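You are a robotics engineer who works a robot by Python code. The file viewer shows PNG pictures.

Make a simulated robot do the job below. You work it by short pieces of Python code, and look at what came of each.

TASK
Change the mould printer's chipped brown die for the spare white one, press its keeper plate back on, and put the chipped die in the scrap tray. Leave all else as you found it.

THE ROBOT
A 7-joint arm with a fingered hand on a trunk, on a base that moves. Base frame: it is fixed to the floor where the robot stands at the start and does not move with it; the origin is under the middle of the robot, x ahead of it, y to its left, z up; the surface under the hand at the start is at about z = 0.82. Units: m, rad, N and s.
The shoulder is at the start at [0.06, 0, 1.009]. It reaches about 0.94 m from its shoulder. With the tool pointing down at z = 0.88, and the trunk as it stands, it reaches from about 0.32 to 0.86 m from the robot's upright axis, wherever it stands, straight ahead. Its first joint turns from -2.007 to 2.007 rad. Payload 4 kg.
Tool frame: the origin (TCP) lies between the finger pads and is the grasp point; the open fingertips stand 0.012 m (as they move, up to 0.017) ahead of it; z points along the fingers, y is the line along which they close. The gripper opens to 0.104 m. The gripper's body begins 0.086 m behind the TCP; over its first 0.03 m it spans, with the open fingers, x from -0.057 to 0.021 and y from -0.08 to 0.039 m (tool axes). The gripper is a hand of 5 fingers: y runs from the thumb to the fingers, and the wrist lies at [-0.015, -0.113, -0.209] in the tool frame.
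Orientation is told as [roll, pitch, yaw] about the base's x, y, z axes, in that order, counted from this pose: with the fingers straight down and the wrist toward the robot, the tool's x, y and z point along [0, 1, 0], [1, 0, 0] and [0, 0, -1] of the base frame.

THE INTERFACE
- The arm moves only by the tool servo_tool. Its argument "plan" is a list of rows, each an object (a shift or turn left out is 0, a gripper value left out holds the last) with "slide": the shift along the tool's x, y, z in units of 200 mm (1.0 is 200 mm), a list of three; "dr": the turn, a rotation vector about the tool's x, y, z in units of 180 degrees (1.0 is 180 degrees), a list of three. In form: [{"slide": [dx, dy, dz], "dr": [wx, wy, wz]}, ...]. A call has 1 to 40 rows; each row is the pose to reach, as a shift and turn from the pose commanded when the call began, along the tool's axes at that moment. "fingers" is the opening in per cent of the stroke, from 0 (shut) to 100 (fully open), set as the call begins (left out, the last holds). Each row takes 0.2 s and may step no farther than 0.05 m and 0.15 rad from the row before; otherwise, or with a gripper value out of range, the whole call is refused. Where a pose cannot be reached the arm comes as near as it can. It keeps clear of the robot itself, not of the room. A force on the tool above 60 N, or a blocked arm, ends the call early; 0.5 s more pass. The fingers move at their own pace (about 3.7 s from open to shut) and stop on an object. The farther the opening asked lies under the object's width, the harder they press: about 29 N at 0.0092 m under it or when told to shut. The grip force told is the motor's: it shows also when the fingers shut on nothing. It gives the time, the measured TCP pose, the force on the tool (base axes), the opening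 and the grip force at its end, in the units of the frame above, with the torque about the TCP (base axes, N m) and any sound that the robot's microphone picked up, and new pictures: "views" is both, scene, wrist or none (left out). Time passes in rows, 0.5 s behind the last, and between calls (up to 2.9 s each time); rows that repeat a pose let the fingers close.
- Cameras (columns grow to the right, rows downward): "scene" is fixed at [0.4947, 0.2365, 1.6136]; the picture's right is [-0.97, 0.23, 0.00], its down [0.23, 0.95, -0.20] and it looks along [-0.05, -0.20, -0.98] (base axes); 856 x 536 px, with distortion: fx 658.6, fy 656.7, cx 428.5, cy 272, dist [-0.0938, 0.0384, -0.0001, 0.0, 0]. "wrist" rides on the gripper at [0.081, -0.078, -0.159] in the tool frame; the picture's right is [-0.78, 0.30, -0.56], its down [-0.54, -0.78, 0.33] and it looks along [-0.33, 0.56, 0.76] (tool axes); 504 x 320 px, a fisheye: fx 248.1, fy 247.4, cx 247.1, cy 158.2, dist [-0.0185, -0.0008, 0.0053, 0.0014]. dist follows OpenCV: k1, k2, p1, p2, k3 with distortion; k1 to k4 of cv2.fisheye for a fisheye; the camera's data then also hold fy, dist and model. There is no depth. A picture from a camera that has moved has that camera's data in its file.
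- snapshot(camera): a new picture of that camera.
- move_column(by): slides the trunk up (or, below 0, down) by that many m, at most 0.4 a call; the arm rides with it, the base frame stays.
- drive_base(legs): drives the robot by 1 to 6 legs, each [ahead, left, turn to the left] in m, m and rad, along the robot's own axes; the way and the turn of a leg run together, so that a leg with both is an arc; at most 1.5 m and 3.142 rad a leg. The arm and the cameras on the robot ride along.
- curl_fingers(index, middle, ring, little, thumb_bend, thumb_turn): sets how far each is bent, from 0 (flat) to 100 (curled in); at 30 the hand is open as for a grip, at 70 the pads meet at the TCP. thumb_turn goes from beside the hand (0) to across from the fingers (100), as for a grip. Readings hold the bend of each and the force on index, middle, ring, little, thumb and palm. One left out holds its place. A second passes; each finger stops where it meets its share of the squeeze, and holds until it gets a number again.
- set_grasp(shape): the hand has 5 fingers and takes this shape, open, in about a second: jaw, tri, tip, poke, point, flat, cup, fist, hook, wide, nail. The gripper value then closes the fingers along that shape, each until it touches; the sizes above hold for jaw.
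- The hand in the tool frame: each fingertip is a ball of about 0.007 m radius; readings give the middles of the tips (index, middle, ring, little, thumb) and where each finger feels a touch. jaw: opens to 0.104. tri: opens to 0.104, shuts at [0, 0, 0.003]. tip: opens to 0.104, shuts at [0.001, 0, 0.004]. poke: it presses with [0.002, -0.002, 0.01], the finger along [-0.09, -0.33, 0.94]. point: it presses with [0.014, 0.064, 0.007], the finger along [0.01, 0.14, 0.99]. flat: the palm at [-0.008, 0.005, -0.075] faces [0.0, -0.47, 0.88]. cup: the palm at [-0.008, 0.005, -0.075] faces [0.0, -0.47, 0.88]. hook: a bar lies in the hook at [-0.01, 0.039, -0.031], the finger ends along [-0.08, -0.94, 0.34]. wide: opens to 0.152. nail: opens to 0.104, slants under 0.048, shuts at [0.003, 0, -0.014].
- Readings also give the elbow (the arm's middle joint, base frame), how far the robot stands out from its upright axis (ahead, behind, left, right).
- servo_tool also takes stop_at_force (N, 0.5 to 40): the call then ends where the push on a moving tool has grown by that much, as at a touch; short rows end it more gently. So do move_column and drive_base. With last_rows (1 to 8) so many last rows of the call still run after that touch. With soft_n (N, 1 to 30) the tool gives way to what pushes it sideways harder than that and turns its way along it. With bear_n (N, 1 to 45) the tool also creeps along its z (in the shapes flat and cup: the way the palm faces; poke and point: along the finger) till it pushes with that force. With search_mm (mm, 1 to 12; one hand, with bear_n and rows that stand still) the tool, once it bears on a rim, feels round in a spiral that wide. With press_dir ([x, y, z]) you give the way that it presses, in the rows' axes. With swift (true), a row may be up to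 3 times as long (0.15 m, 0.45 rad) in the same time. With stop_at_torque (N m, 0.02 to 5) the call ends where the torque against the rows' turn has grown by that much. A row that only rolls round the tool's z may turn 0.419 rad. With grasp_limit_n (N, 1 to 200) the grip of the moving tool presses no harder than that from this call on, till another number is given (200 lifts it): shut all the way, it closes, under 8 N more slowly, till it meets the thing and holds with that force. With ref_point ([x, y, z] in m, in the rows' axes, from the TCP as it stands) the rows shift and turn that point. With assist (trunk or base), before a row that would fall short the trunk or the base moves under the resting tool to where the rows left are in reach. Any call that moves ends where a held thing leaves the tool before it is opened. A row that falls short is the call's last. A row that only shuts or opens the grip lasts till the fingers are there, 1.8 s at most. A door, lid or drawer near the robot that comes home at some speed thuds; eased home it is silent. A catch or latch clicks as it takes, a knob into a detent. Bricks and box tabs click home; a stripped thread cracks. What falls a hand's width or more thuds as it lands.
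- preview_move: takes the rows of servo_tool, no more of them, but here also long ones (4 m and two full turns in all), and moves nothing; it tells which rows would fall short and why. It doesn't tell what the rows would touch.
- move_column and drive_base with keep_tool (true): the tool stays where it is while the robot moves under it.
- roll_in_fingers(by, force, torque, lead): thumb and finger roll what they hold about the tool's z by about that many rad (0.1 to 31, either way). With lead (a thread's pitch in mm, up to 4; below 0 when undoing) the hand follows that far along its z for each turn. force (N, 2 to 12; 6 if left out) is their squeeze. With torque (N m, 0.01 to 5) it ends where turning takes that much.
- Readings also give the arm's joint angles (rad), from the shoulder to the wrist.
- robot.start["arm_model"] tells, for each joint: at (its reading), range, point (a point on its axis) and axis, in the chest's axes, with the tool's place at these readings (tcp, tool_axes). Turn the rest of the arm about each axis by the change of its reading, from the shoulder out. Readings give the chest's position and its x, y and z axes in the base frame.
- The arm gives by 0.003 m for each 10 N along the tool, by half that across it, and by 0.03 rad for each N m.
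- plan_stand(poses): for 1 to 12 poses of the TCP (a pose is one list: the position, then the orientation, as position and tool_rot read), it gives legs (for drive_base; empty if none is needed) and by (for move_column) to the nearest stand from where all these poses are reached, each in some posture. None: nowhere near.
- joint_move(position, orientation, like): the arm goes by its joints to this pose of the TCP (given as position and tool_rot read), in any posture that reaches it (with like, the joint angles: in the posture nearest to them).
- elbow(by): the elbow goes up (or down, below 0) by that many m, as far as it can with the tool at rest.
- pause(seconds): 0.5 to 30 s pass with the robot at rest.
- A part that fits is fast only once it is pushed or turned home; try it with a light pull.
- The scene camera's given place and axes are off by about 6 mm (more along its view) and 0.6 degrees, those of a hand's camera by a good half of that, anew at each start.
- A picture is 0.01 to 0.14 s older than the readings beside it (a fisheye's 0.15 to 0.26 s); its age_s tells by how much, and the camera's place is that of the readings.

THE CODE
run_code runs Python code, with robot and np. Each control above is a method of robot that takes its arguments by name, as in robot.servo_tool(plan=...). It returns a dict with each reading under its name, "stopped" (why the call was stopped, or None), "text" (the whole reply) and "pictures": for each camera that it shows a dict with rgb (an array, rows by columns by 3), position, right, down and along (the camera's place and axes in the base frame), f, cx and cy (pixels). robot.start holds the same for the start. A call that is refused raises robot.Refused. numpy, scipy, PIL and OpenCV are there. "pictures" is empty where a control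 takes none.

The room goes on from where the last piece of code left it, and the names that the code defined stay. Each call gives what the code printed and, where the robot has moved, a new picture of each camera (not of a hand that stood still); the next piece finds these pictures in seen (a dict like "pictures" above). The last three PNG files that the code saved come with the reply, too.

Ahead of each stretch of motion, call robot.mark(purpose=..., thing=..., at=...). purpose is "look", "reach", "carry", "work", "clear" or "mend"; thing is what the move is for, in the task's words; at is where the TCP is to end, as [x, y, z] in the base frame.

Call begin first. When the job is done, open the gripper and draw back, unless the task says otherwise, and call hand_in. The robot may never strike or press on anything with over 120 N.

Request:
begin()

```text
The code runs in /workdir/runs/start0.
time_s: 0.0
position: [0.4975, -0.0247, 1.0176]
tool_rot: [0.0, -0.001, 0.0]
contact_force: [-0.6, -0.4, -0.4]
ft_torque: [0.03, -0.01, -0.01]
finger_gap: 0.1036
gripper_force: 0.2
shape: jaw
bend: [30.0, 30.0, 30.0, 30.0, 30.0, 97.0]
finger forces: [0.0, 0.0, 0.0, 0.0, 0.1, 0.0]
fingertips: [[0.006, 0.0582, 0.0027], [-0.0103, 0.0588, 0.0033], [-0.028, 0.0598, -0.0009], [-0.0426, 0.0574, -0.0189], [-0.0004, -0.0593, 0.0022]]
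joint angles: [0.653, 0.003, 0.531, 1.948, 0.138, 0.552, -0.216]
elbow: [0.0632, -0.001, 1.3584]
trunk travel left (down, up): [-0.589, 0.401]
robot x, y, heading: [0.0014, 0.0012, -0.001]
stands out: [0.574, 0.276, 0.276, 0.276]
chest position: [0.0005, 0.001, 1.008]
chest axes: [[1.0, 0.0, -0.0008], [0.0, 1.0, -0.0006], [0.0008, 0.0006, 1.0]]
at 0 s; pictures: scene, wrist
```

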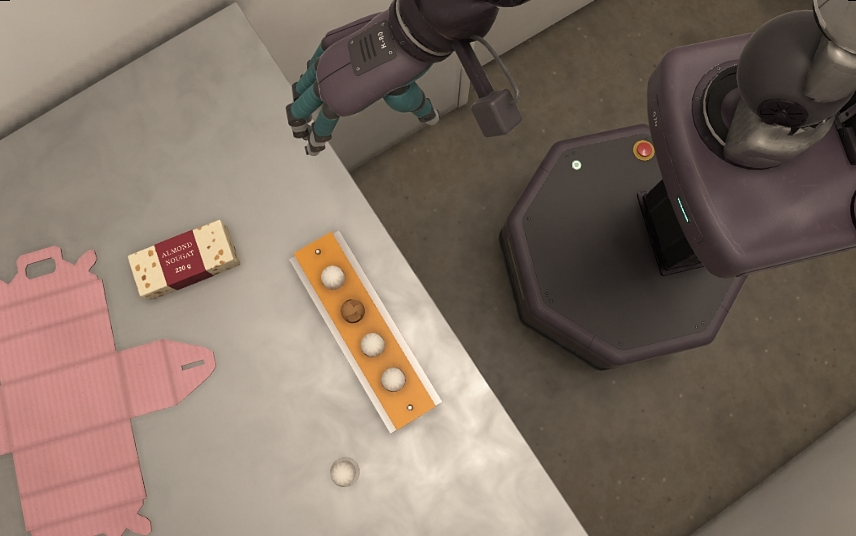

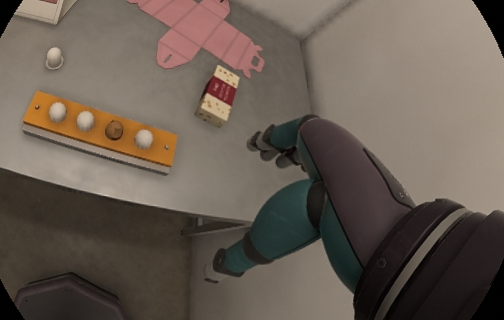

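```python
from PIL import Image
import cv2
print(robot.start.keys())
P=robot.start['pictures']
for k,v in P.items():
    print(k,{a:b for a,b in v.items() if a!='rgb'})
print(robot.start['arm_model'])
def crop(rgb,box,s,name):
    im=Image.fromarray(np.asarray(rgb).astype(np.uint8)).crop(box)
    im=im.resize((int(im.width*s),int(im.height*s)),Image.BICUBIC); im.save(name)
crop(P['scene']['rgb'],(270,210,470,510),4,'a.png')
crop(P['wrist']['rgb'],(0,0,200,200),5,'b.png')
```

```text
dict_keys(['stopped', 'text', 'time_s', 'position', 'tool_rot', 'contact_force', 'ft_torque', 'finger_gap', 'gripper_force', 'shape', 'bend', 'finger forces', 'fingertips', 'joint angles', 'elbow', 'trunk travel left (down, up)', 'robot x, y, heading', 'stands out', 'chest position', 'chest axes', 'pictures', 'arm_model'])
scene {'position': array([0.4947, 0.2365, 1.6136]), 'right': array([-0.9732,  0.2298,  0.    ]), 'down': array([ 0.225 ,  0.9529, -0.2034]), 'along': array([-0.0467, -0.198 , -0.9791]), 'f': 658.6, 'cx': 428.5, 'cy': 272.0, 'fy': 656.7, 'dist': array([-0.0938,  0.0384, -0.0001,  0.    ,  0.    ]), 'model': 'radial', 'age_s': 0.021}
wrist {'position': array([0.4203, 0.057 , 1.1768]), 'right': array([ 0.2961, -0.7754,  0.5578]), 'down': array([-0.7768, -0.5353, -0.3317]), 'along': array([ 0.5558, -0.335 , -0.7608]), 'f': 248.1, 'cx': 247.1, 'cy': 158.2, 'fy': 247.4, 'dist': array([-0.0185, -0.0008,  0.0053,  0.0014]), 'model': 'fisheye', 'age_s': 0.226}
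{'at': [0.6524, 0.00384, 0.53006, 1.94831, 0.13753, 0.55205, -0.21642], 'range': [[-1.95477, 1.95477], [-0.31416, 2.70526], [-2.56563, 2.56563], [0.03491, 2.6529], [-2.86234, 2.86234], [-2.00713, 2.00713], [-3.00197, 3.00197]], 'point': [[0.0593, -0.0005, -0.0998], [0.0592, -0.0006, 0.0002], [0.0594, -0.0009, 0.1052], [0.06, -0.0016, 0.3502], [0.1632, -0.0142, 0.3086], [0.3826, -0.0409, 0.2203], [0.4248, -0.0409, 0.1644]], 'axis': [[0.0008, 0.0006, -1.0], [0.6072, 0.7946, 0.0009], [0.0023, -0.0029, 1.0], [0.1221, 0.9925, 0.0026], [0.9218, -0.1124, -0.3711], [0.1714, 0.9766, 0.13], [0.6024, 0.0005, -0.7982]], 'slides': [False, False, False, False, False, False, False], 'tcp': [0.4963, -0.0258, 0.0111], 'tool_axes': [[0.0, 1.0, 0.0006], [1.0, 0.0, 0.0008], [0.0008, 0.0006, -1.0]]}
at 0 s; pictures: a.png, b.png
```

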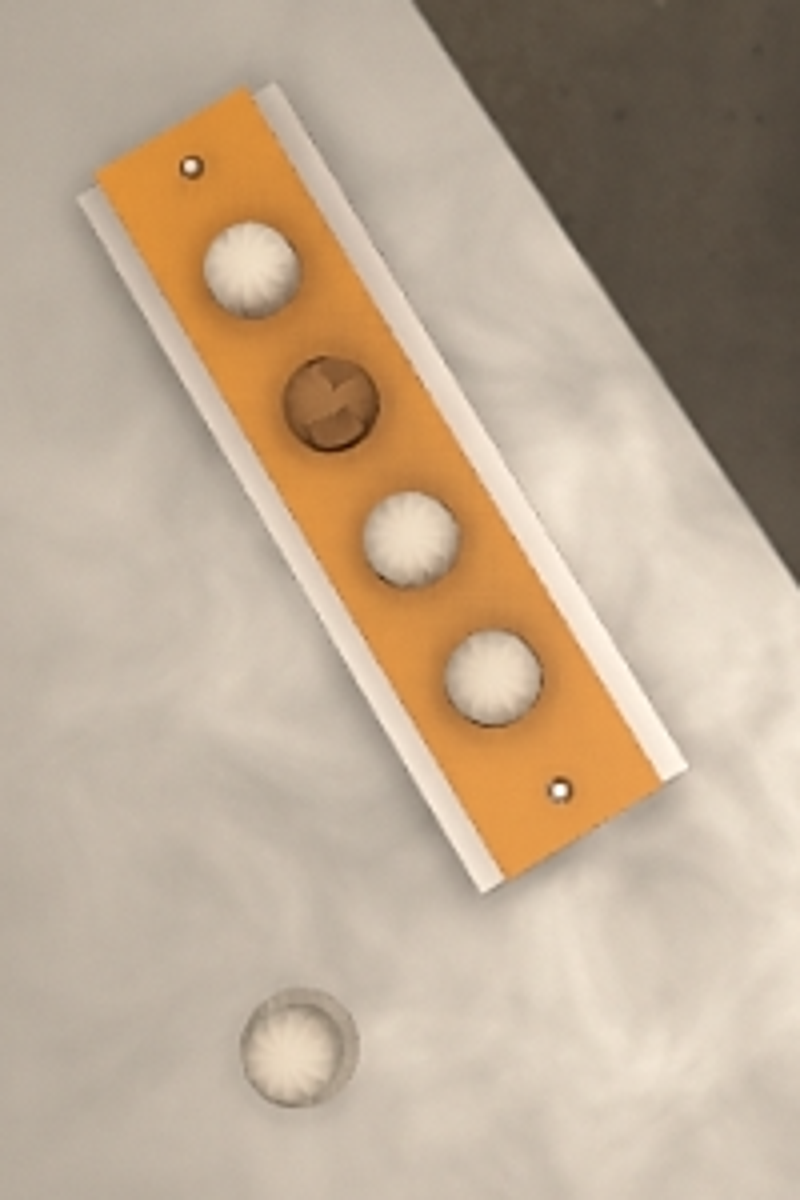

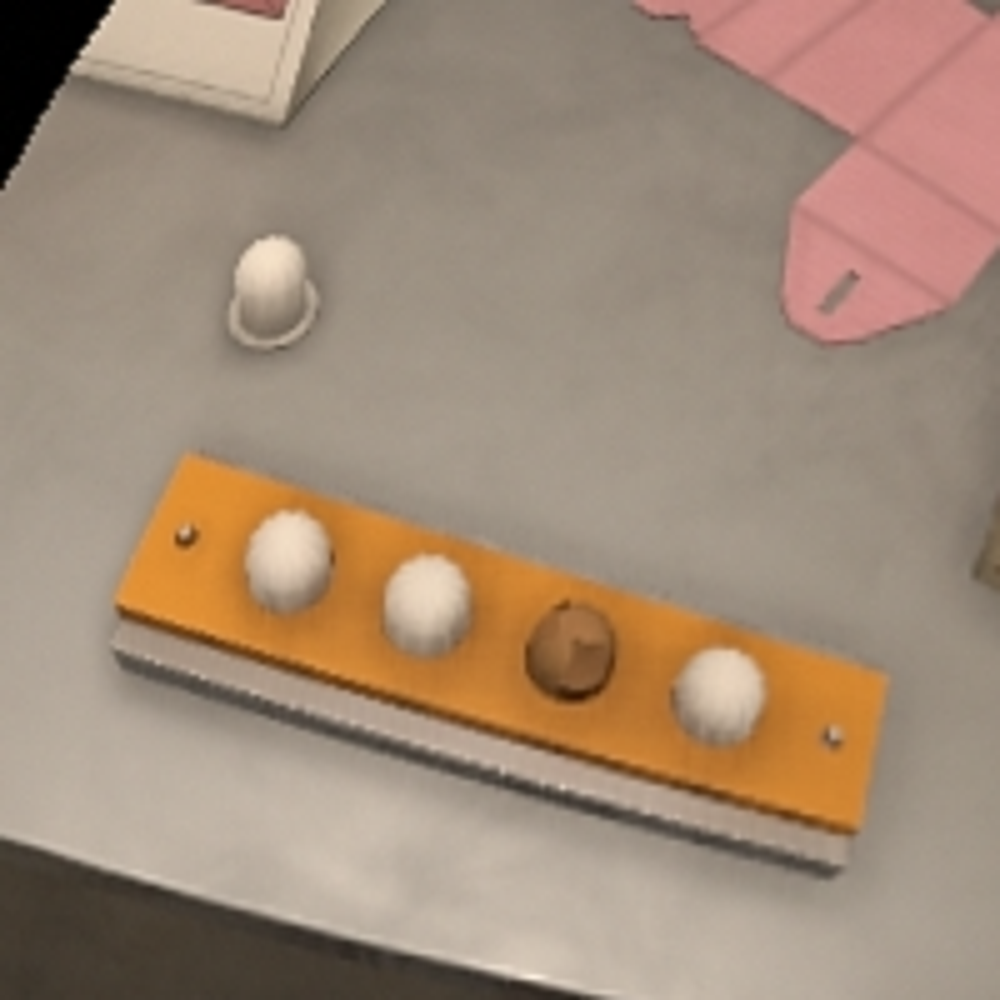

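```python
def ray(cam,uv):
    K=np.array([[cam['f'],0,cam['cx']],[0,cam.get('fy',cam['f']),cam['cy']],[0,0,1]])
    p=np.array(uv,float).reshape(-1,1,2)
    if cam['model']=='fisheye':
        n=cv2.fisheye.undistortPoints(p,K,np.array(cam['dist'],float).reshape(4,1))
    else:
        n=cv2.undistortPoints(p,K,np.array(cam['dist'],float))
    n=n.reshape(-1,2)
    d=n[:,:1]*cam['right']+n[:,1:]*cam['down']+cam['along']
    d/=np.linalg.norm(d,axis=1,keepdims=True)
    return d if len(d)>1 else d[0]
def onz(cam,uv,z):
    d=ray(cam,uv); o=np.array(cam['position'])
    t=(z-o[2])/d[...,2]
    return o+d*np.asarray(t)[...,None]
def proj(cam,X):
    X=np.array(X,float).reshape(-1,3)-cam['position']
    c=np.stack([X@cam['right'],X@cam['down'],X@cam['along']],1)
    K=np.array([[cam['f'],0,cam['cx']],[0,cam.get('fy',cam['f']),cam['cy']],[0,0,1]])
    if cam['model']=='fisheye':
        p,_=cv2.fisheye.projectPoints(c.reshape(-1,1,3),np.zeros(3),np.zeros(3),K,np.array(cam['dist'],float).reshape(4,1))
    else:
        p,_=cv2.projectPoints(c,np.zeros(3),np.zeros(3),K,np.array(cam['dist'],float))
    p=p.reshape(-1,2)
    return p if len(p)>1 else p[0]
def tri(obs):
    A=np.zeros((3,3));b=np.zeros(3)
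    for cam,uv in obs:
        d=ray(cam,uv);M=np.eye(3)-np.outer(d,d);A+=M;b+=M@cam['position']
    X=np.linalg.solve(A,b)
    return X,[np.linalg.norm(np.cross(X-c['position'],ray(c,u))) for c,u in obs]
np.set_printoptions(precision=4,suppress=True,linewidth=150)
S0,W0=P['scene'],P['wrist']
s=lambda x,y:(270+x/4-0.5,210+y/4-0.5)
w=lambda x,y:(x/5-0.5,y/5-0.5)
pairs={'dowelR':(s(191,166),w(833,735)),'dowelL':(s(560,790),w(185,533)),
'plate Rfar':(s(96,177),w(888,678)),'plate Rnear':(s(246,85),w(859,828)),
'plate Lfar':(s(505,880),w(188,453)),'plate Lnear':(s(660,786),w(117,603)),
'base Rnear':(s(277,82),w(843,866)),'base Lnear':(s(689,768),w(111,647)),
'brown':(s(333,393),w(577,640)),'spare top':(s(288,1055),w(270,250))}
for k,(a,b) in pairs.items():
    X,e=tri([(S0,a),(W0,b)]);print(k,X,np.array(e))
for nm,uv in {'tableedge1':(237,3),'tableedge2':(587,535),'back':(0,140),'spare':s(300,1047),'nougat':(185,262)}.items(): print(nm,onz(S0,uv,0.82))
for nm,uv in {'card':w(285,125),'card2':w(75,75),'spare':w(273,312),'edge':w(0,835),'edge2':w(610,1000)}.items(): print(nm,onz(W0,uv,0.82))
crop(W0['rgb'],(0,0,504,320),3,'b.png')
crop(S0['rgb'],(0,0,856,536),2,'a.png')
```

```text
dowelR [0.5759 0.0398 0.8865] [0.0036 0.0036]
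dowelL [0.5175 0.2294 0.8715] [0.0029 0.0029]
plate Rfar [0.6043 0.0347 0.879 ] [0.0035 0.0035]
plate Rnear [0.5554 0.0217 0.8908] [0.0039 0.0039]
plate Lfar [0.5379 0.25   0.8669] [0.0027 0.0027]
plate Lnear [0.4912 0.2345 0.8666] [0.0037 0.0037]
base Rnear [0.5474 0.0201 0.8828] [0.0035 0.0035]
base Lnear [0.4823 0.2314 0.8587] [0.0041 0.0041]
brown [0.551  0.1114 0.8955] [0. 0.]
spare top [0.605  0.283  0.8707] [0.0015 0.0015]
tableedge1 [ 0.6265 -0.3542  0.82  ]
tableedge2 [0.35   0.4215 0.82  ]
back [ 0.9726 -0.2314  0.82  ]
spare [0.6072 0.2856 0.82  ]
nougat [ 0.7502 -0.0064  0.82  ]
card [0.6858 0.3675 0.82  ]
card2 [0.6484 0.4691 0.82  ]
spare [0.6178 0.2962 0.82  ]
edge [0.4292 0.2438 0.82  ]
edge2 [0.497  0.0579 0.82  ]
at 0 s; pictures: b.png, a.png
```

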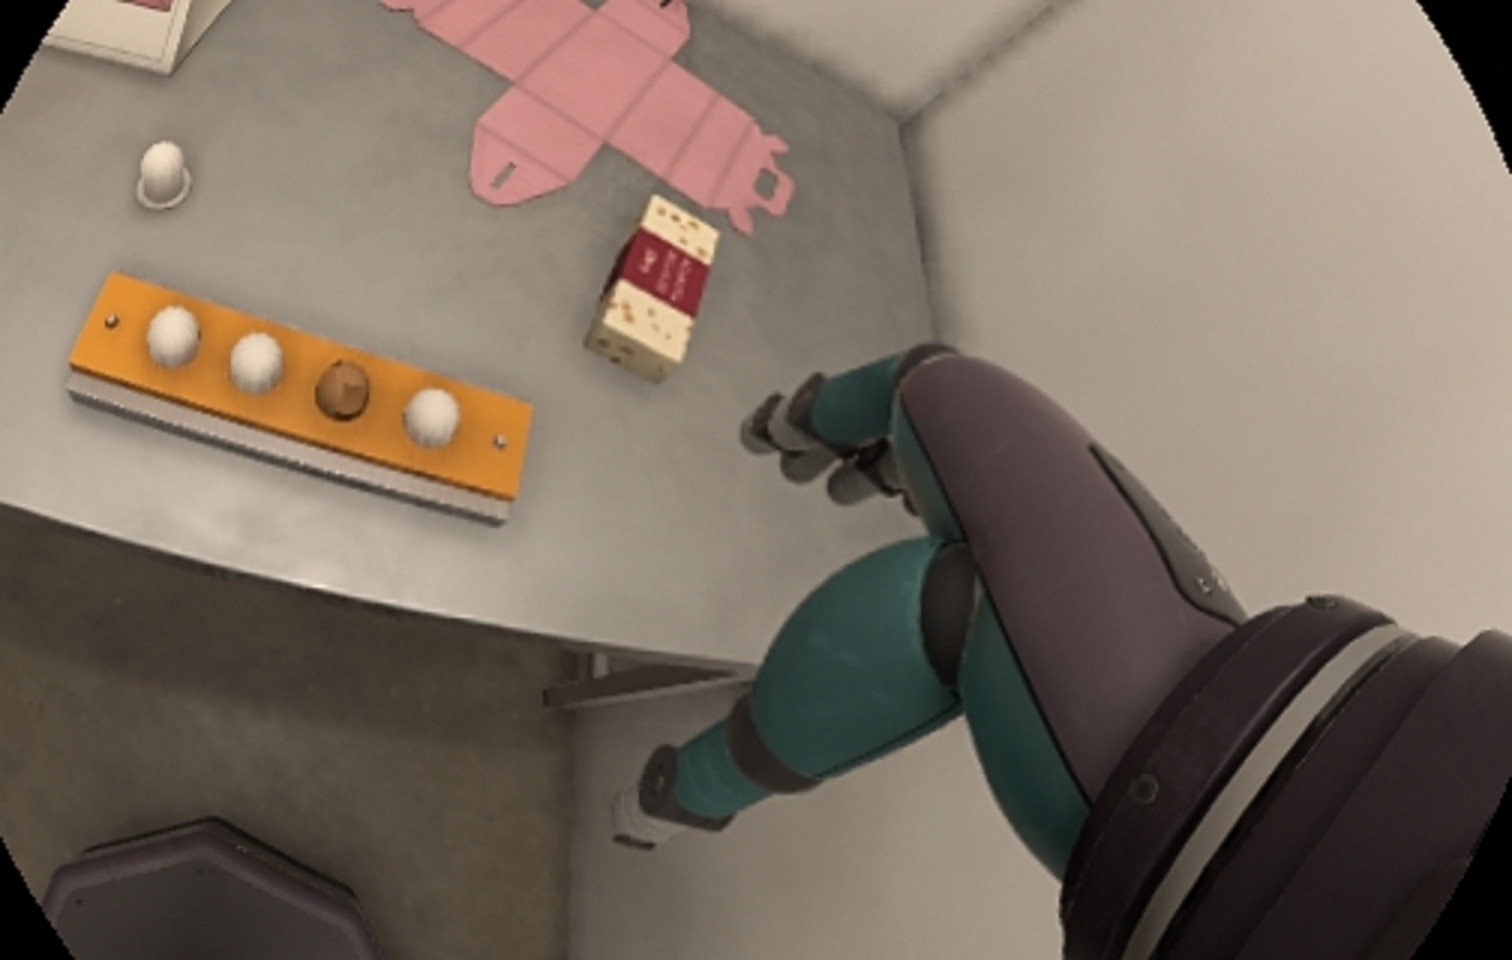

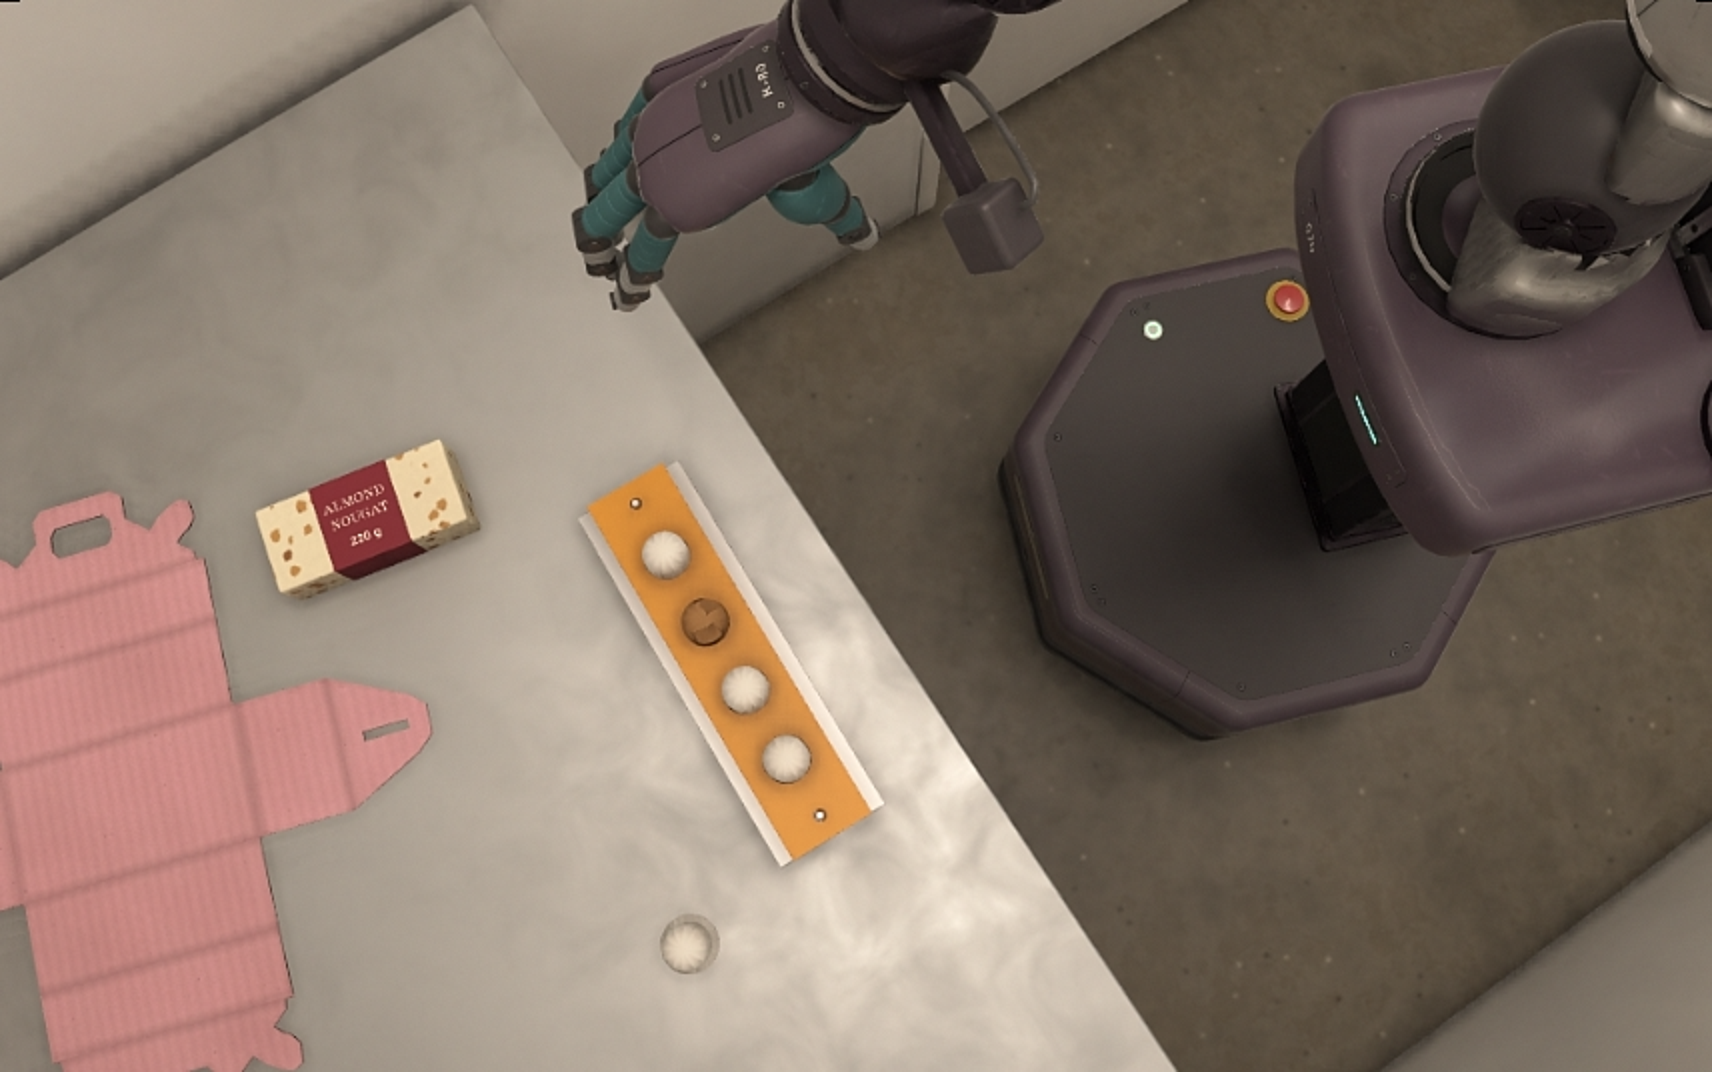

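```python
from scipy.spatial.transform import Rotation as Rot, Slerp
R0=np.array([[0,1,0],[1,0,0],[0,0,-1.]]).T
def RM(rpy): return Rot.from_euler('xyz',rpy).as_matrix()@R0
def avgshot(cam,n=8):
    rs=[robot.snapshot(camera=cam) for i in range(n)]
    ps=[r['pictures'][cam] for r in rs]
    c=dict(ps[-1]); c['rgb']=np.mean([p['rgb'].astype(float) for p in ps],0)
    c['r']={k:v for k,v in rs[-1].items() if k!='pictures'}
    return c
S0=avgshot('scene');W0=avgshot('wrist')
print(S0['r']);print(W0['position'],W0['along'])
crop(S0['rgb'],(270,210,470,510),4,'a.png')
crop(W0['rgb'],(10,35,190,185),7,'b.png')
```

```text
{'stopped': None, 'text': 'taken', 'taken': ''}
[0.4203 0.057  1.1768] [ 0.5558 -0.335  -0.7608]
at 0 s; pictures: a.png, b.png
```

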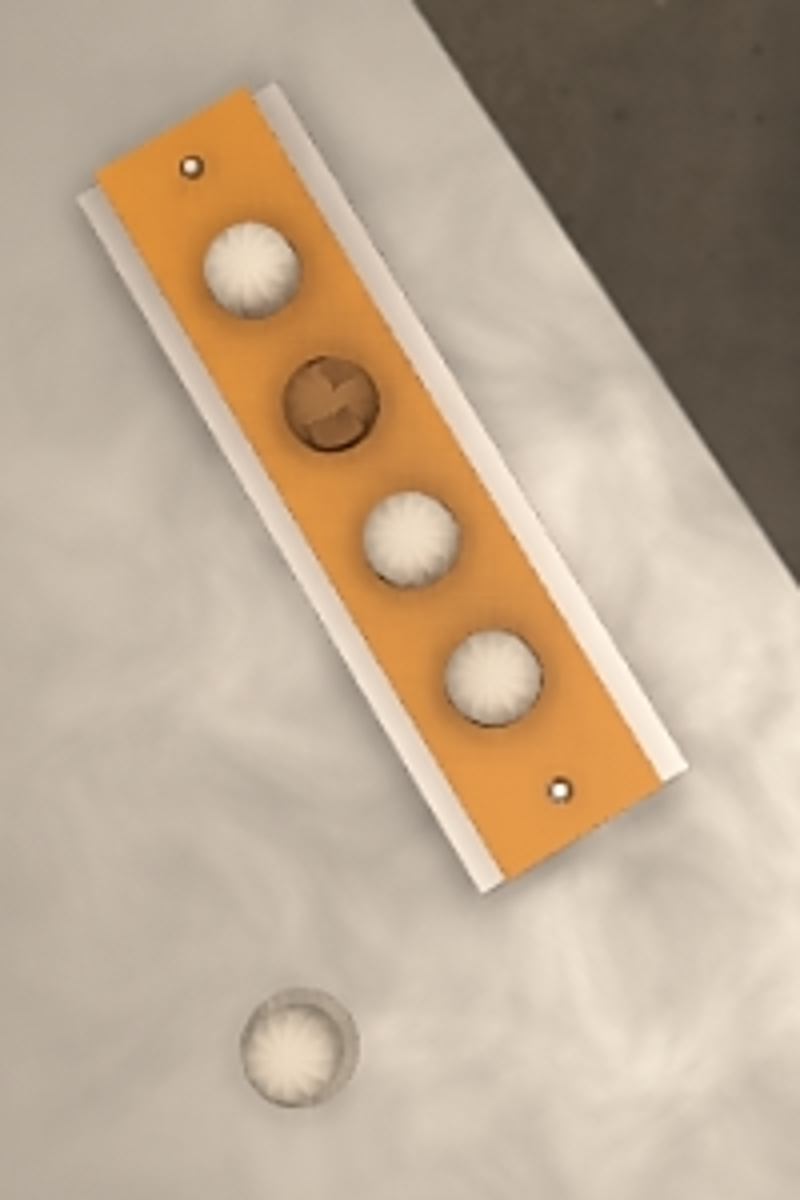

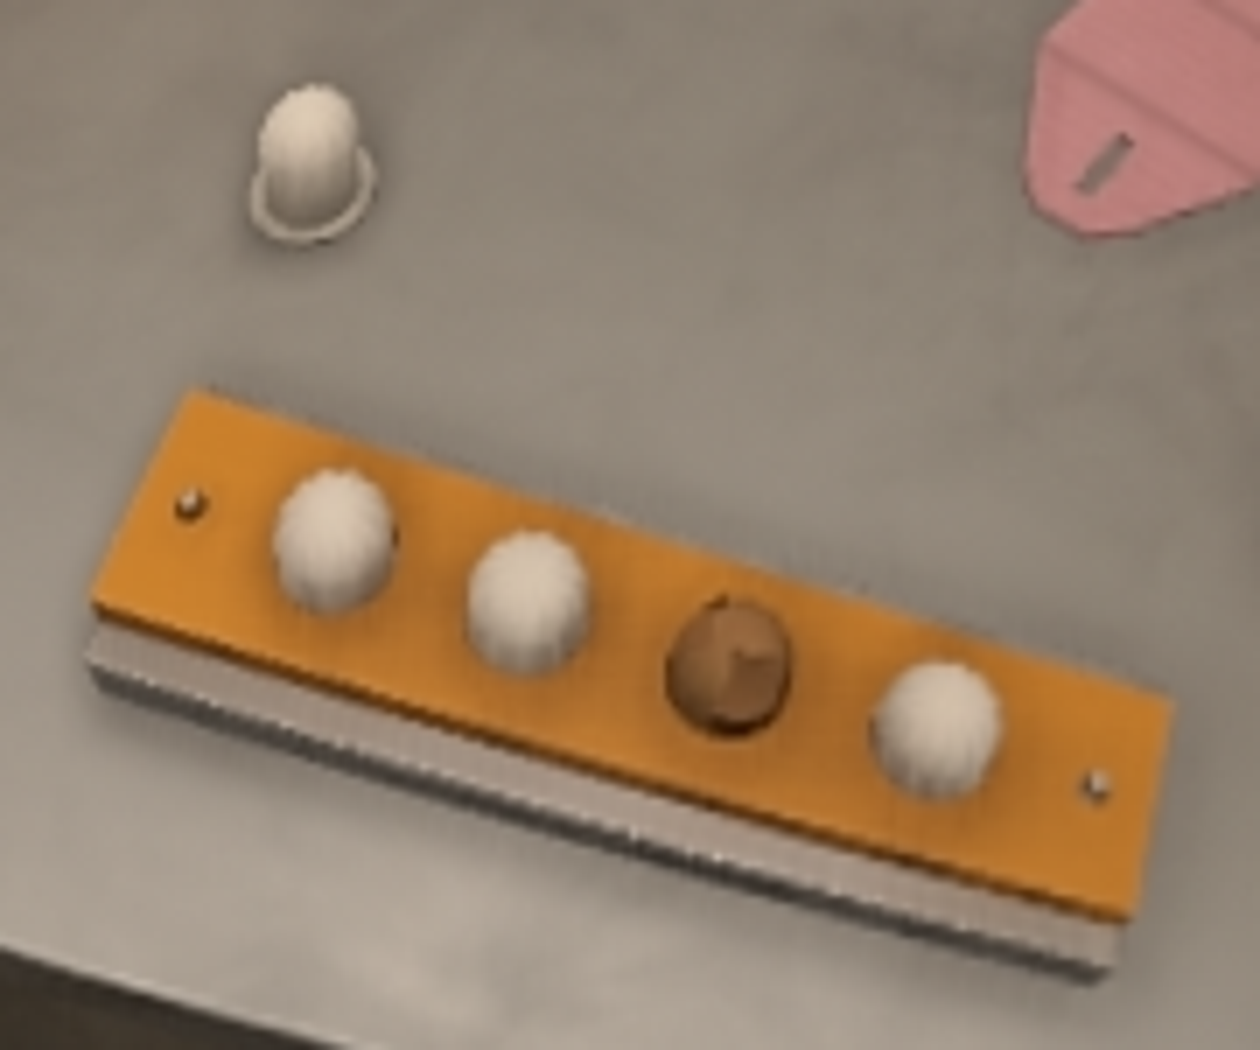

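```python
last=robot.start
LOG=[]
def show(r,extra=()):
    for k in ('stopped','time_s','position','tool_rot','contact_force','ft_torque','finger_gap','gripper_force','finger forces')+tuple(extra):
        print(k,r.get(k),end=' | ')
    print()
def rows_to(p0,Ra,poses):
    out=[]
    for p,R in poses:
        out.append({'slide':[float(x) for x in Ra.T@(np.array(p)-p0)/0.2],'dr':[float(x) for x in Rot.from_matrix(Ra.T@R).as_rotvec()/np.pi]})
    return out
def path(p0,Ra,pts,Rb,step=0.03,rstep=0.1,rnd=0.03,rspan=(0,1),nmin=2):
    # polyline with rounded corners and eased timing
    W=[np.array(p0,float)]+[np.array(p,float) for p in pts]
    D=[W[0]]
    for i in range(1,len(W)-1):
        a,b,c=W[i-1],W[i],W[i+1]
        la,lc=np.linalg.norm(a-b),np.linalg.norm(c-b)
        r=min(rnd,la*0.5,lc*0.5)
        A=b+(a-b)/la*r;C=b+(c-b)/lc*r
        for t in np.linspace(0,1,12): D.append((1-t)**2*A+2*t*(1-t)*b+t*t*C)
    D.append(W[-1]);D=np.array(D)
    L=np.r_[0,np.cumsum(np.linalg.norm(np.diff(D,axis=0),axis=1))]
    rv=Rot.from_matrix(Ra.T@Rb).as_rotvec()
    n=int(max(nmin,np.ceil(1.5*L[-1]/step),np.ceil(1.5*np.linalg.norm(rv)/rstep/(rspan[1]-rspan[0]))))
    n=min(n,40)
    out=[]
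    for i in range(1,n+1):
        t=i/n;q=t*t*(3-2*t)
        p=np.array([np.interp(q*L[-1],L,D[:,k]) for k in range(3)])
        qq=np.clip((q-rspan[0])/(rspan[1]-rspan[0]),0,1)
        out.append((p,Ra@Rot.from_rotvec(rv*qq).as_matrix()))
    return out
CMD=[np.array(last['position']),RM(last['tool_rot'])]
def go(pts,rpy=None,step=0.03,rstep=0.1,rnd=0.03,rspan=(0,1),hold=0,preview=False,nmin=2,**kw):
    global last,CMD
    pts=np.array(pts,float).reshape(-1,3)
    p0,Ra=CMD
    Rb=Ra if rpy is None else (RM(rpy) if np.ndim(rpy)==1 else rpy)
    poses=path(p0,Ra,pts,Rb,step,rstep,rnd,rspan,nmin)
    poses+= [poses[-1]]*hold
    plan=rows_to(p0,Ra,poses)
    if preview:
        print(robot.preview_move(plan=plan)['text']);return
    r=robot.servo_tool(plan=plan,**kw);last=r;LOG.append(r)
    if r['stopped']: CMD=[np.array(r['position']),Rb]
    else: CMD=[pts[-1].copy(),Rb]
    return r
print(onz(S0,s(191,166),0.85),onz(S0,s(560,790),0.85))
go([[0.548,0.128,0.96],[0.548,0.128,0.85]],[0,0,0.30],preview=True)
robot.mark(purpose='reach',thing='keeper plate',at=[0.548,0.128,0.85])
r=robot.set_grasp(shape='tri');print(r['text'])
r=go([0.548,0.128,0.97],[0,0,0.30],fingers=75);print(r['text'])
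S1=avgshot('scene');W1=avgshot('wrist');r1=r
crop(W1['rgb'],(0,0,504,320),3,'b.png')
```

```text
[0.5818 0.0265 0.85  ] [0.5156 0.2305 0.85  ]
every row is in reach
fingertips at the last pose, as now bent (base frame): [[0.601, 0.15, 0.849], [0.607, 0.134, 0.848], [0.612, 0.118, 0.852], [0.615, 0.103, 0.871], [0.491, 0.11, 0.85]]
time_s: 0.9
position: [0.497, -0.0249, 1.0172]
tool_rot: [-0.002, 0.001, 0.0]
contact_force: [-0.3, 0.9, -0.1]
ft_torque: [0.05, -0.02, 0.04]
finger_gap: 0.1021
gripper_force: 0.1
shape: tri
bend: [31.0, 30.0, 92.0, 92.0, 30.0, 97.0]
finger forces: [0.0, 0.1, 0.0, 0.1, 0.0, 0.0]
fingertips: [[0.0075, 0.0579, 0.0029], [-0.0085, 0.0596, 0.0034], [-0.025, -0.0086, -0.05], [-0.0366, -0.0093, -0.0546], [-0.0004, -0.0593, 0.0022]]
joint angles: [0.653, 0.003, 0.531, 1.95, 0.138, 0.552, -0.216]
elbow: [0.0632, -0.001, 1.3584]
trunk travel left (down, up): [-0.589, 0.401]
robot x, y, heading: [0.0014, 0.0012, -0.001]
stands out: [0.573, 0.276, 0.276, 0.276]
chest position: [0.0005, 0.001, 1.008]
chest axes: [[1.0, 0.0, -0.0008], [0.0, 1.0, -0.0006], [0.0008, 0.0006, 1.0]]
time_s: 4.0
position: [0.5487, 0.1276, 0.9709]
tool_rot: [-0.003, 0.003, 0.294]
contact_force: [0.1, 0.4, -0.7]
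ft_torque: [0.02, -0.02, 0.02]
finger_gap: 0.0787
gripper_force: 0.1
shape: tri
bend: [40.0, 40.0, 95.0, 96.0, 40.0, 99.0]
finger forces: [0.1, 0.0, 0.1, 0.0, 0.1, 0.0]
fingertips: [[0.0085, 0.0459, 0.0043], [-0.0092, 0.0462, 0.0036], [-0.0247, -0.0069, -0.0556], [-0.0363, -0.0077, -0.0618], [-0.0007, -0.0469, 0.0029]]
joint angles: [0.281, 0.279, 0.572, 1.826, -0.25, 0.443, 0.117]
elbow: [0.1499, -0.0281, 1.3455]
joints allow a turn about the tool's z of: [2.793, -2.618]
trunk travel left (down, up): [-0.589, 0.401]
robot x, y, heading: [0.0014, 0.0012, -0.001]
stands out: [0.623, 0.276, 0.276, 0.276]
chest position: [0.0008, 0.0012, 1.008]
chest axes: [[1.0, 0.0, -0.0011], [0.0, 1.0, -0.0008], [0.0011, 0.0008, 1.0]]
at 4 s; pictures: scene, wrist, b.png
```

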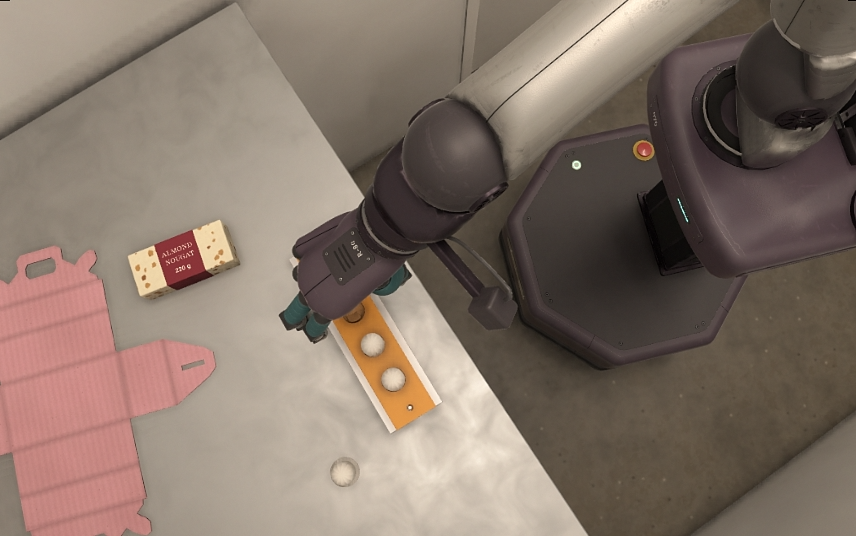

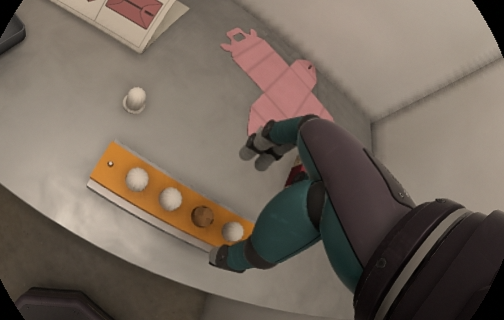

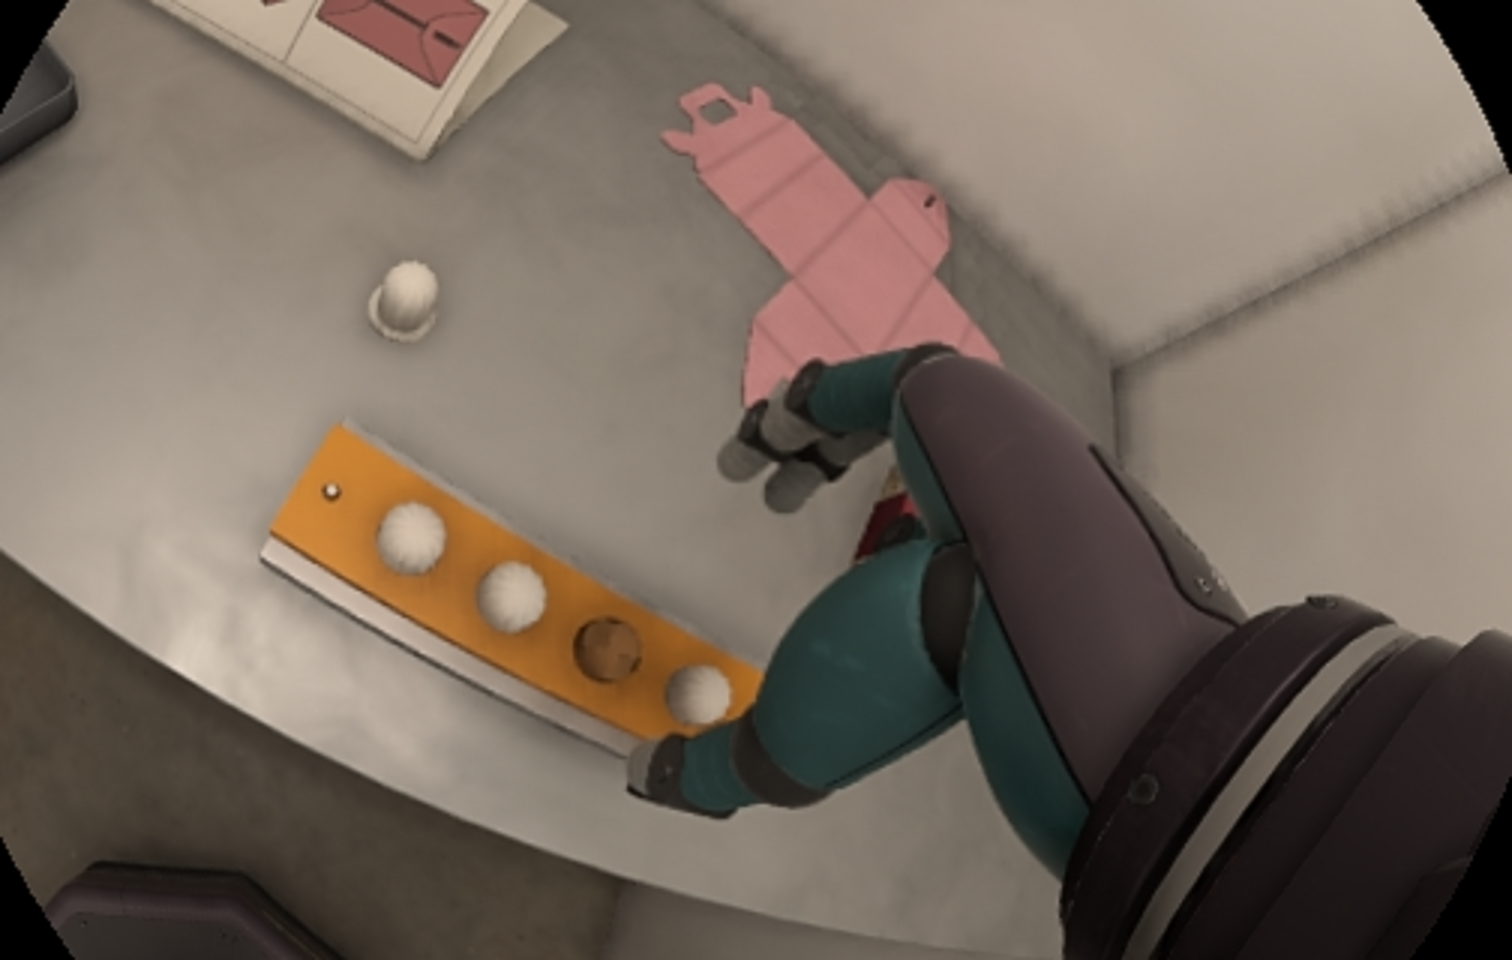

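```python
crop(W1['rgb'],(80,130,260,265),8,'b.png')
crop(W1['rgb'],(80,75,170,200),10,'c.png')
crop(S1['rgb'],(260,220,440,380),6,'a.png')
for nm,uv in {'tray corner':(25,38),'tray edge':(0,54),'tray far':(13,12)}.items(): print(nm,onz(W1,uv,0.82),onz(W1,uv,0.84))
```

```text
tray corner [0.5306 0.5097 0.82  ] [0.5254 0.4886 0.84  ]
tray edge [0.4823 0.5043 0.82  ] [0.4802 0.4836 0.84  ]
tray far [0.5329 0.5905 0.82  ] [0.5276 0.5642 0.84  ]
at 4 s; pictures: b.png, c.png, a.png
```

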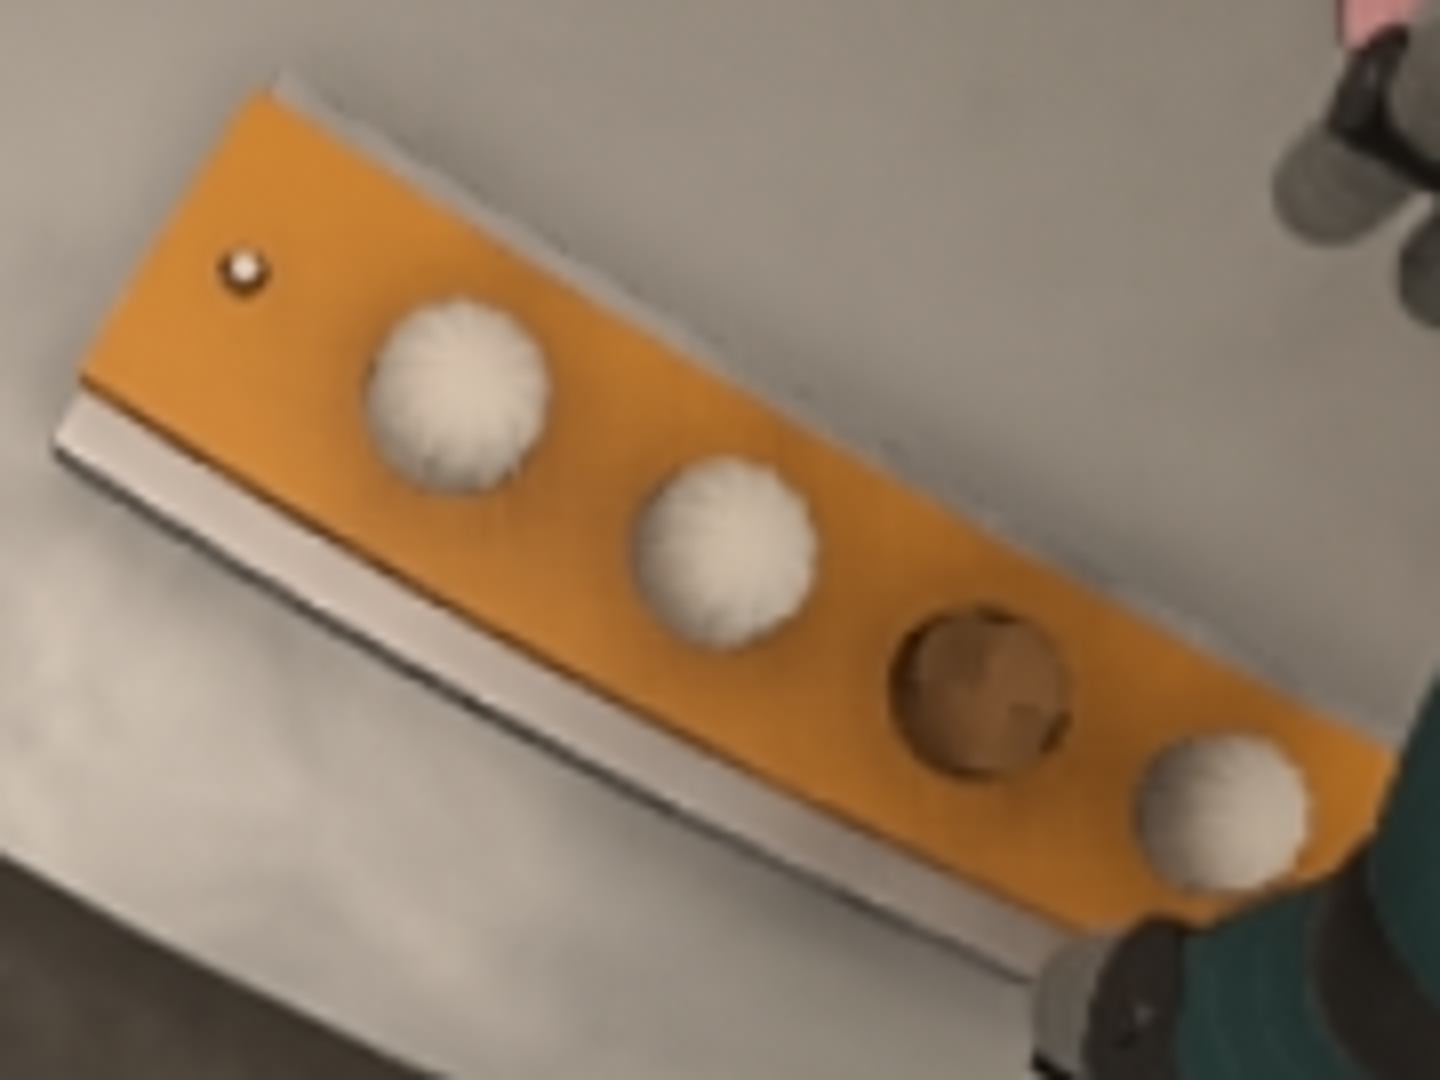

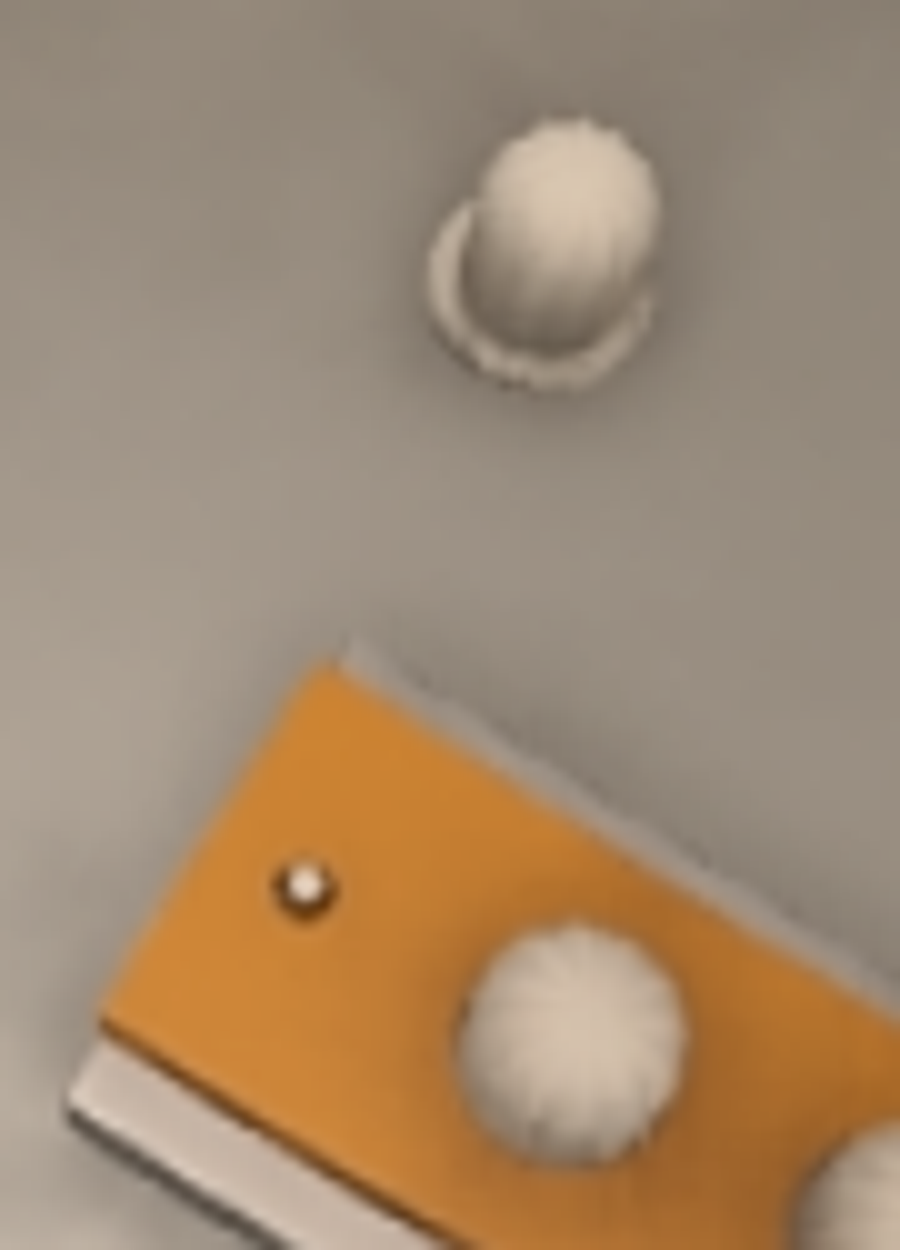

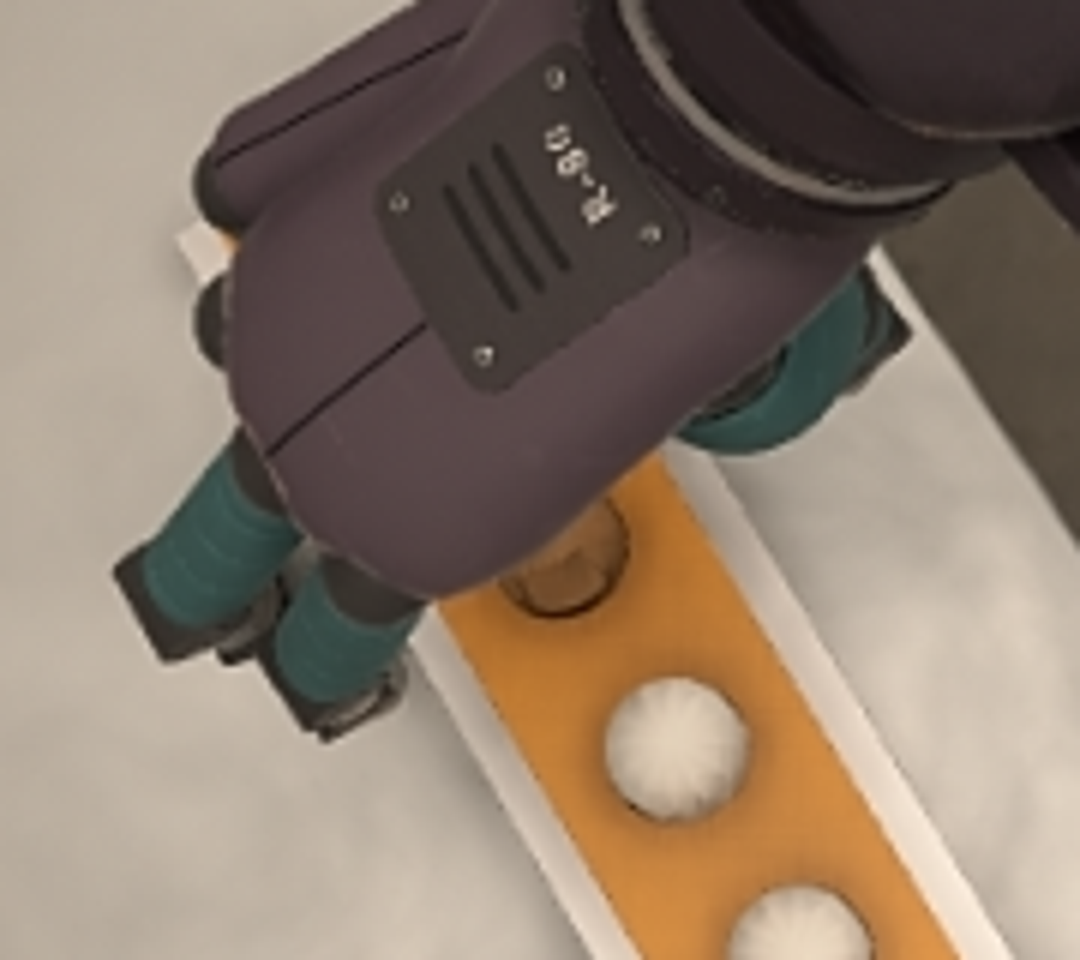

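```python
crop(W1['rgb'],(200,15,350,185),7,'b.png')
crop(W0['rgb'],(140,0,300,175),7,'c.png')
crop(S0['rgb'],(0,210,250,536),4,'a.png')
```

```text
at 4 s; pictures: b.png, c.png, a.png
```

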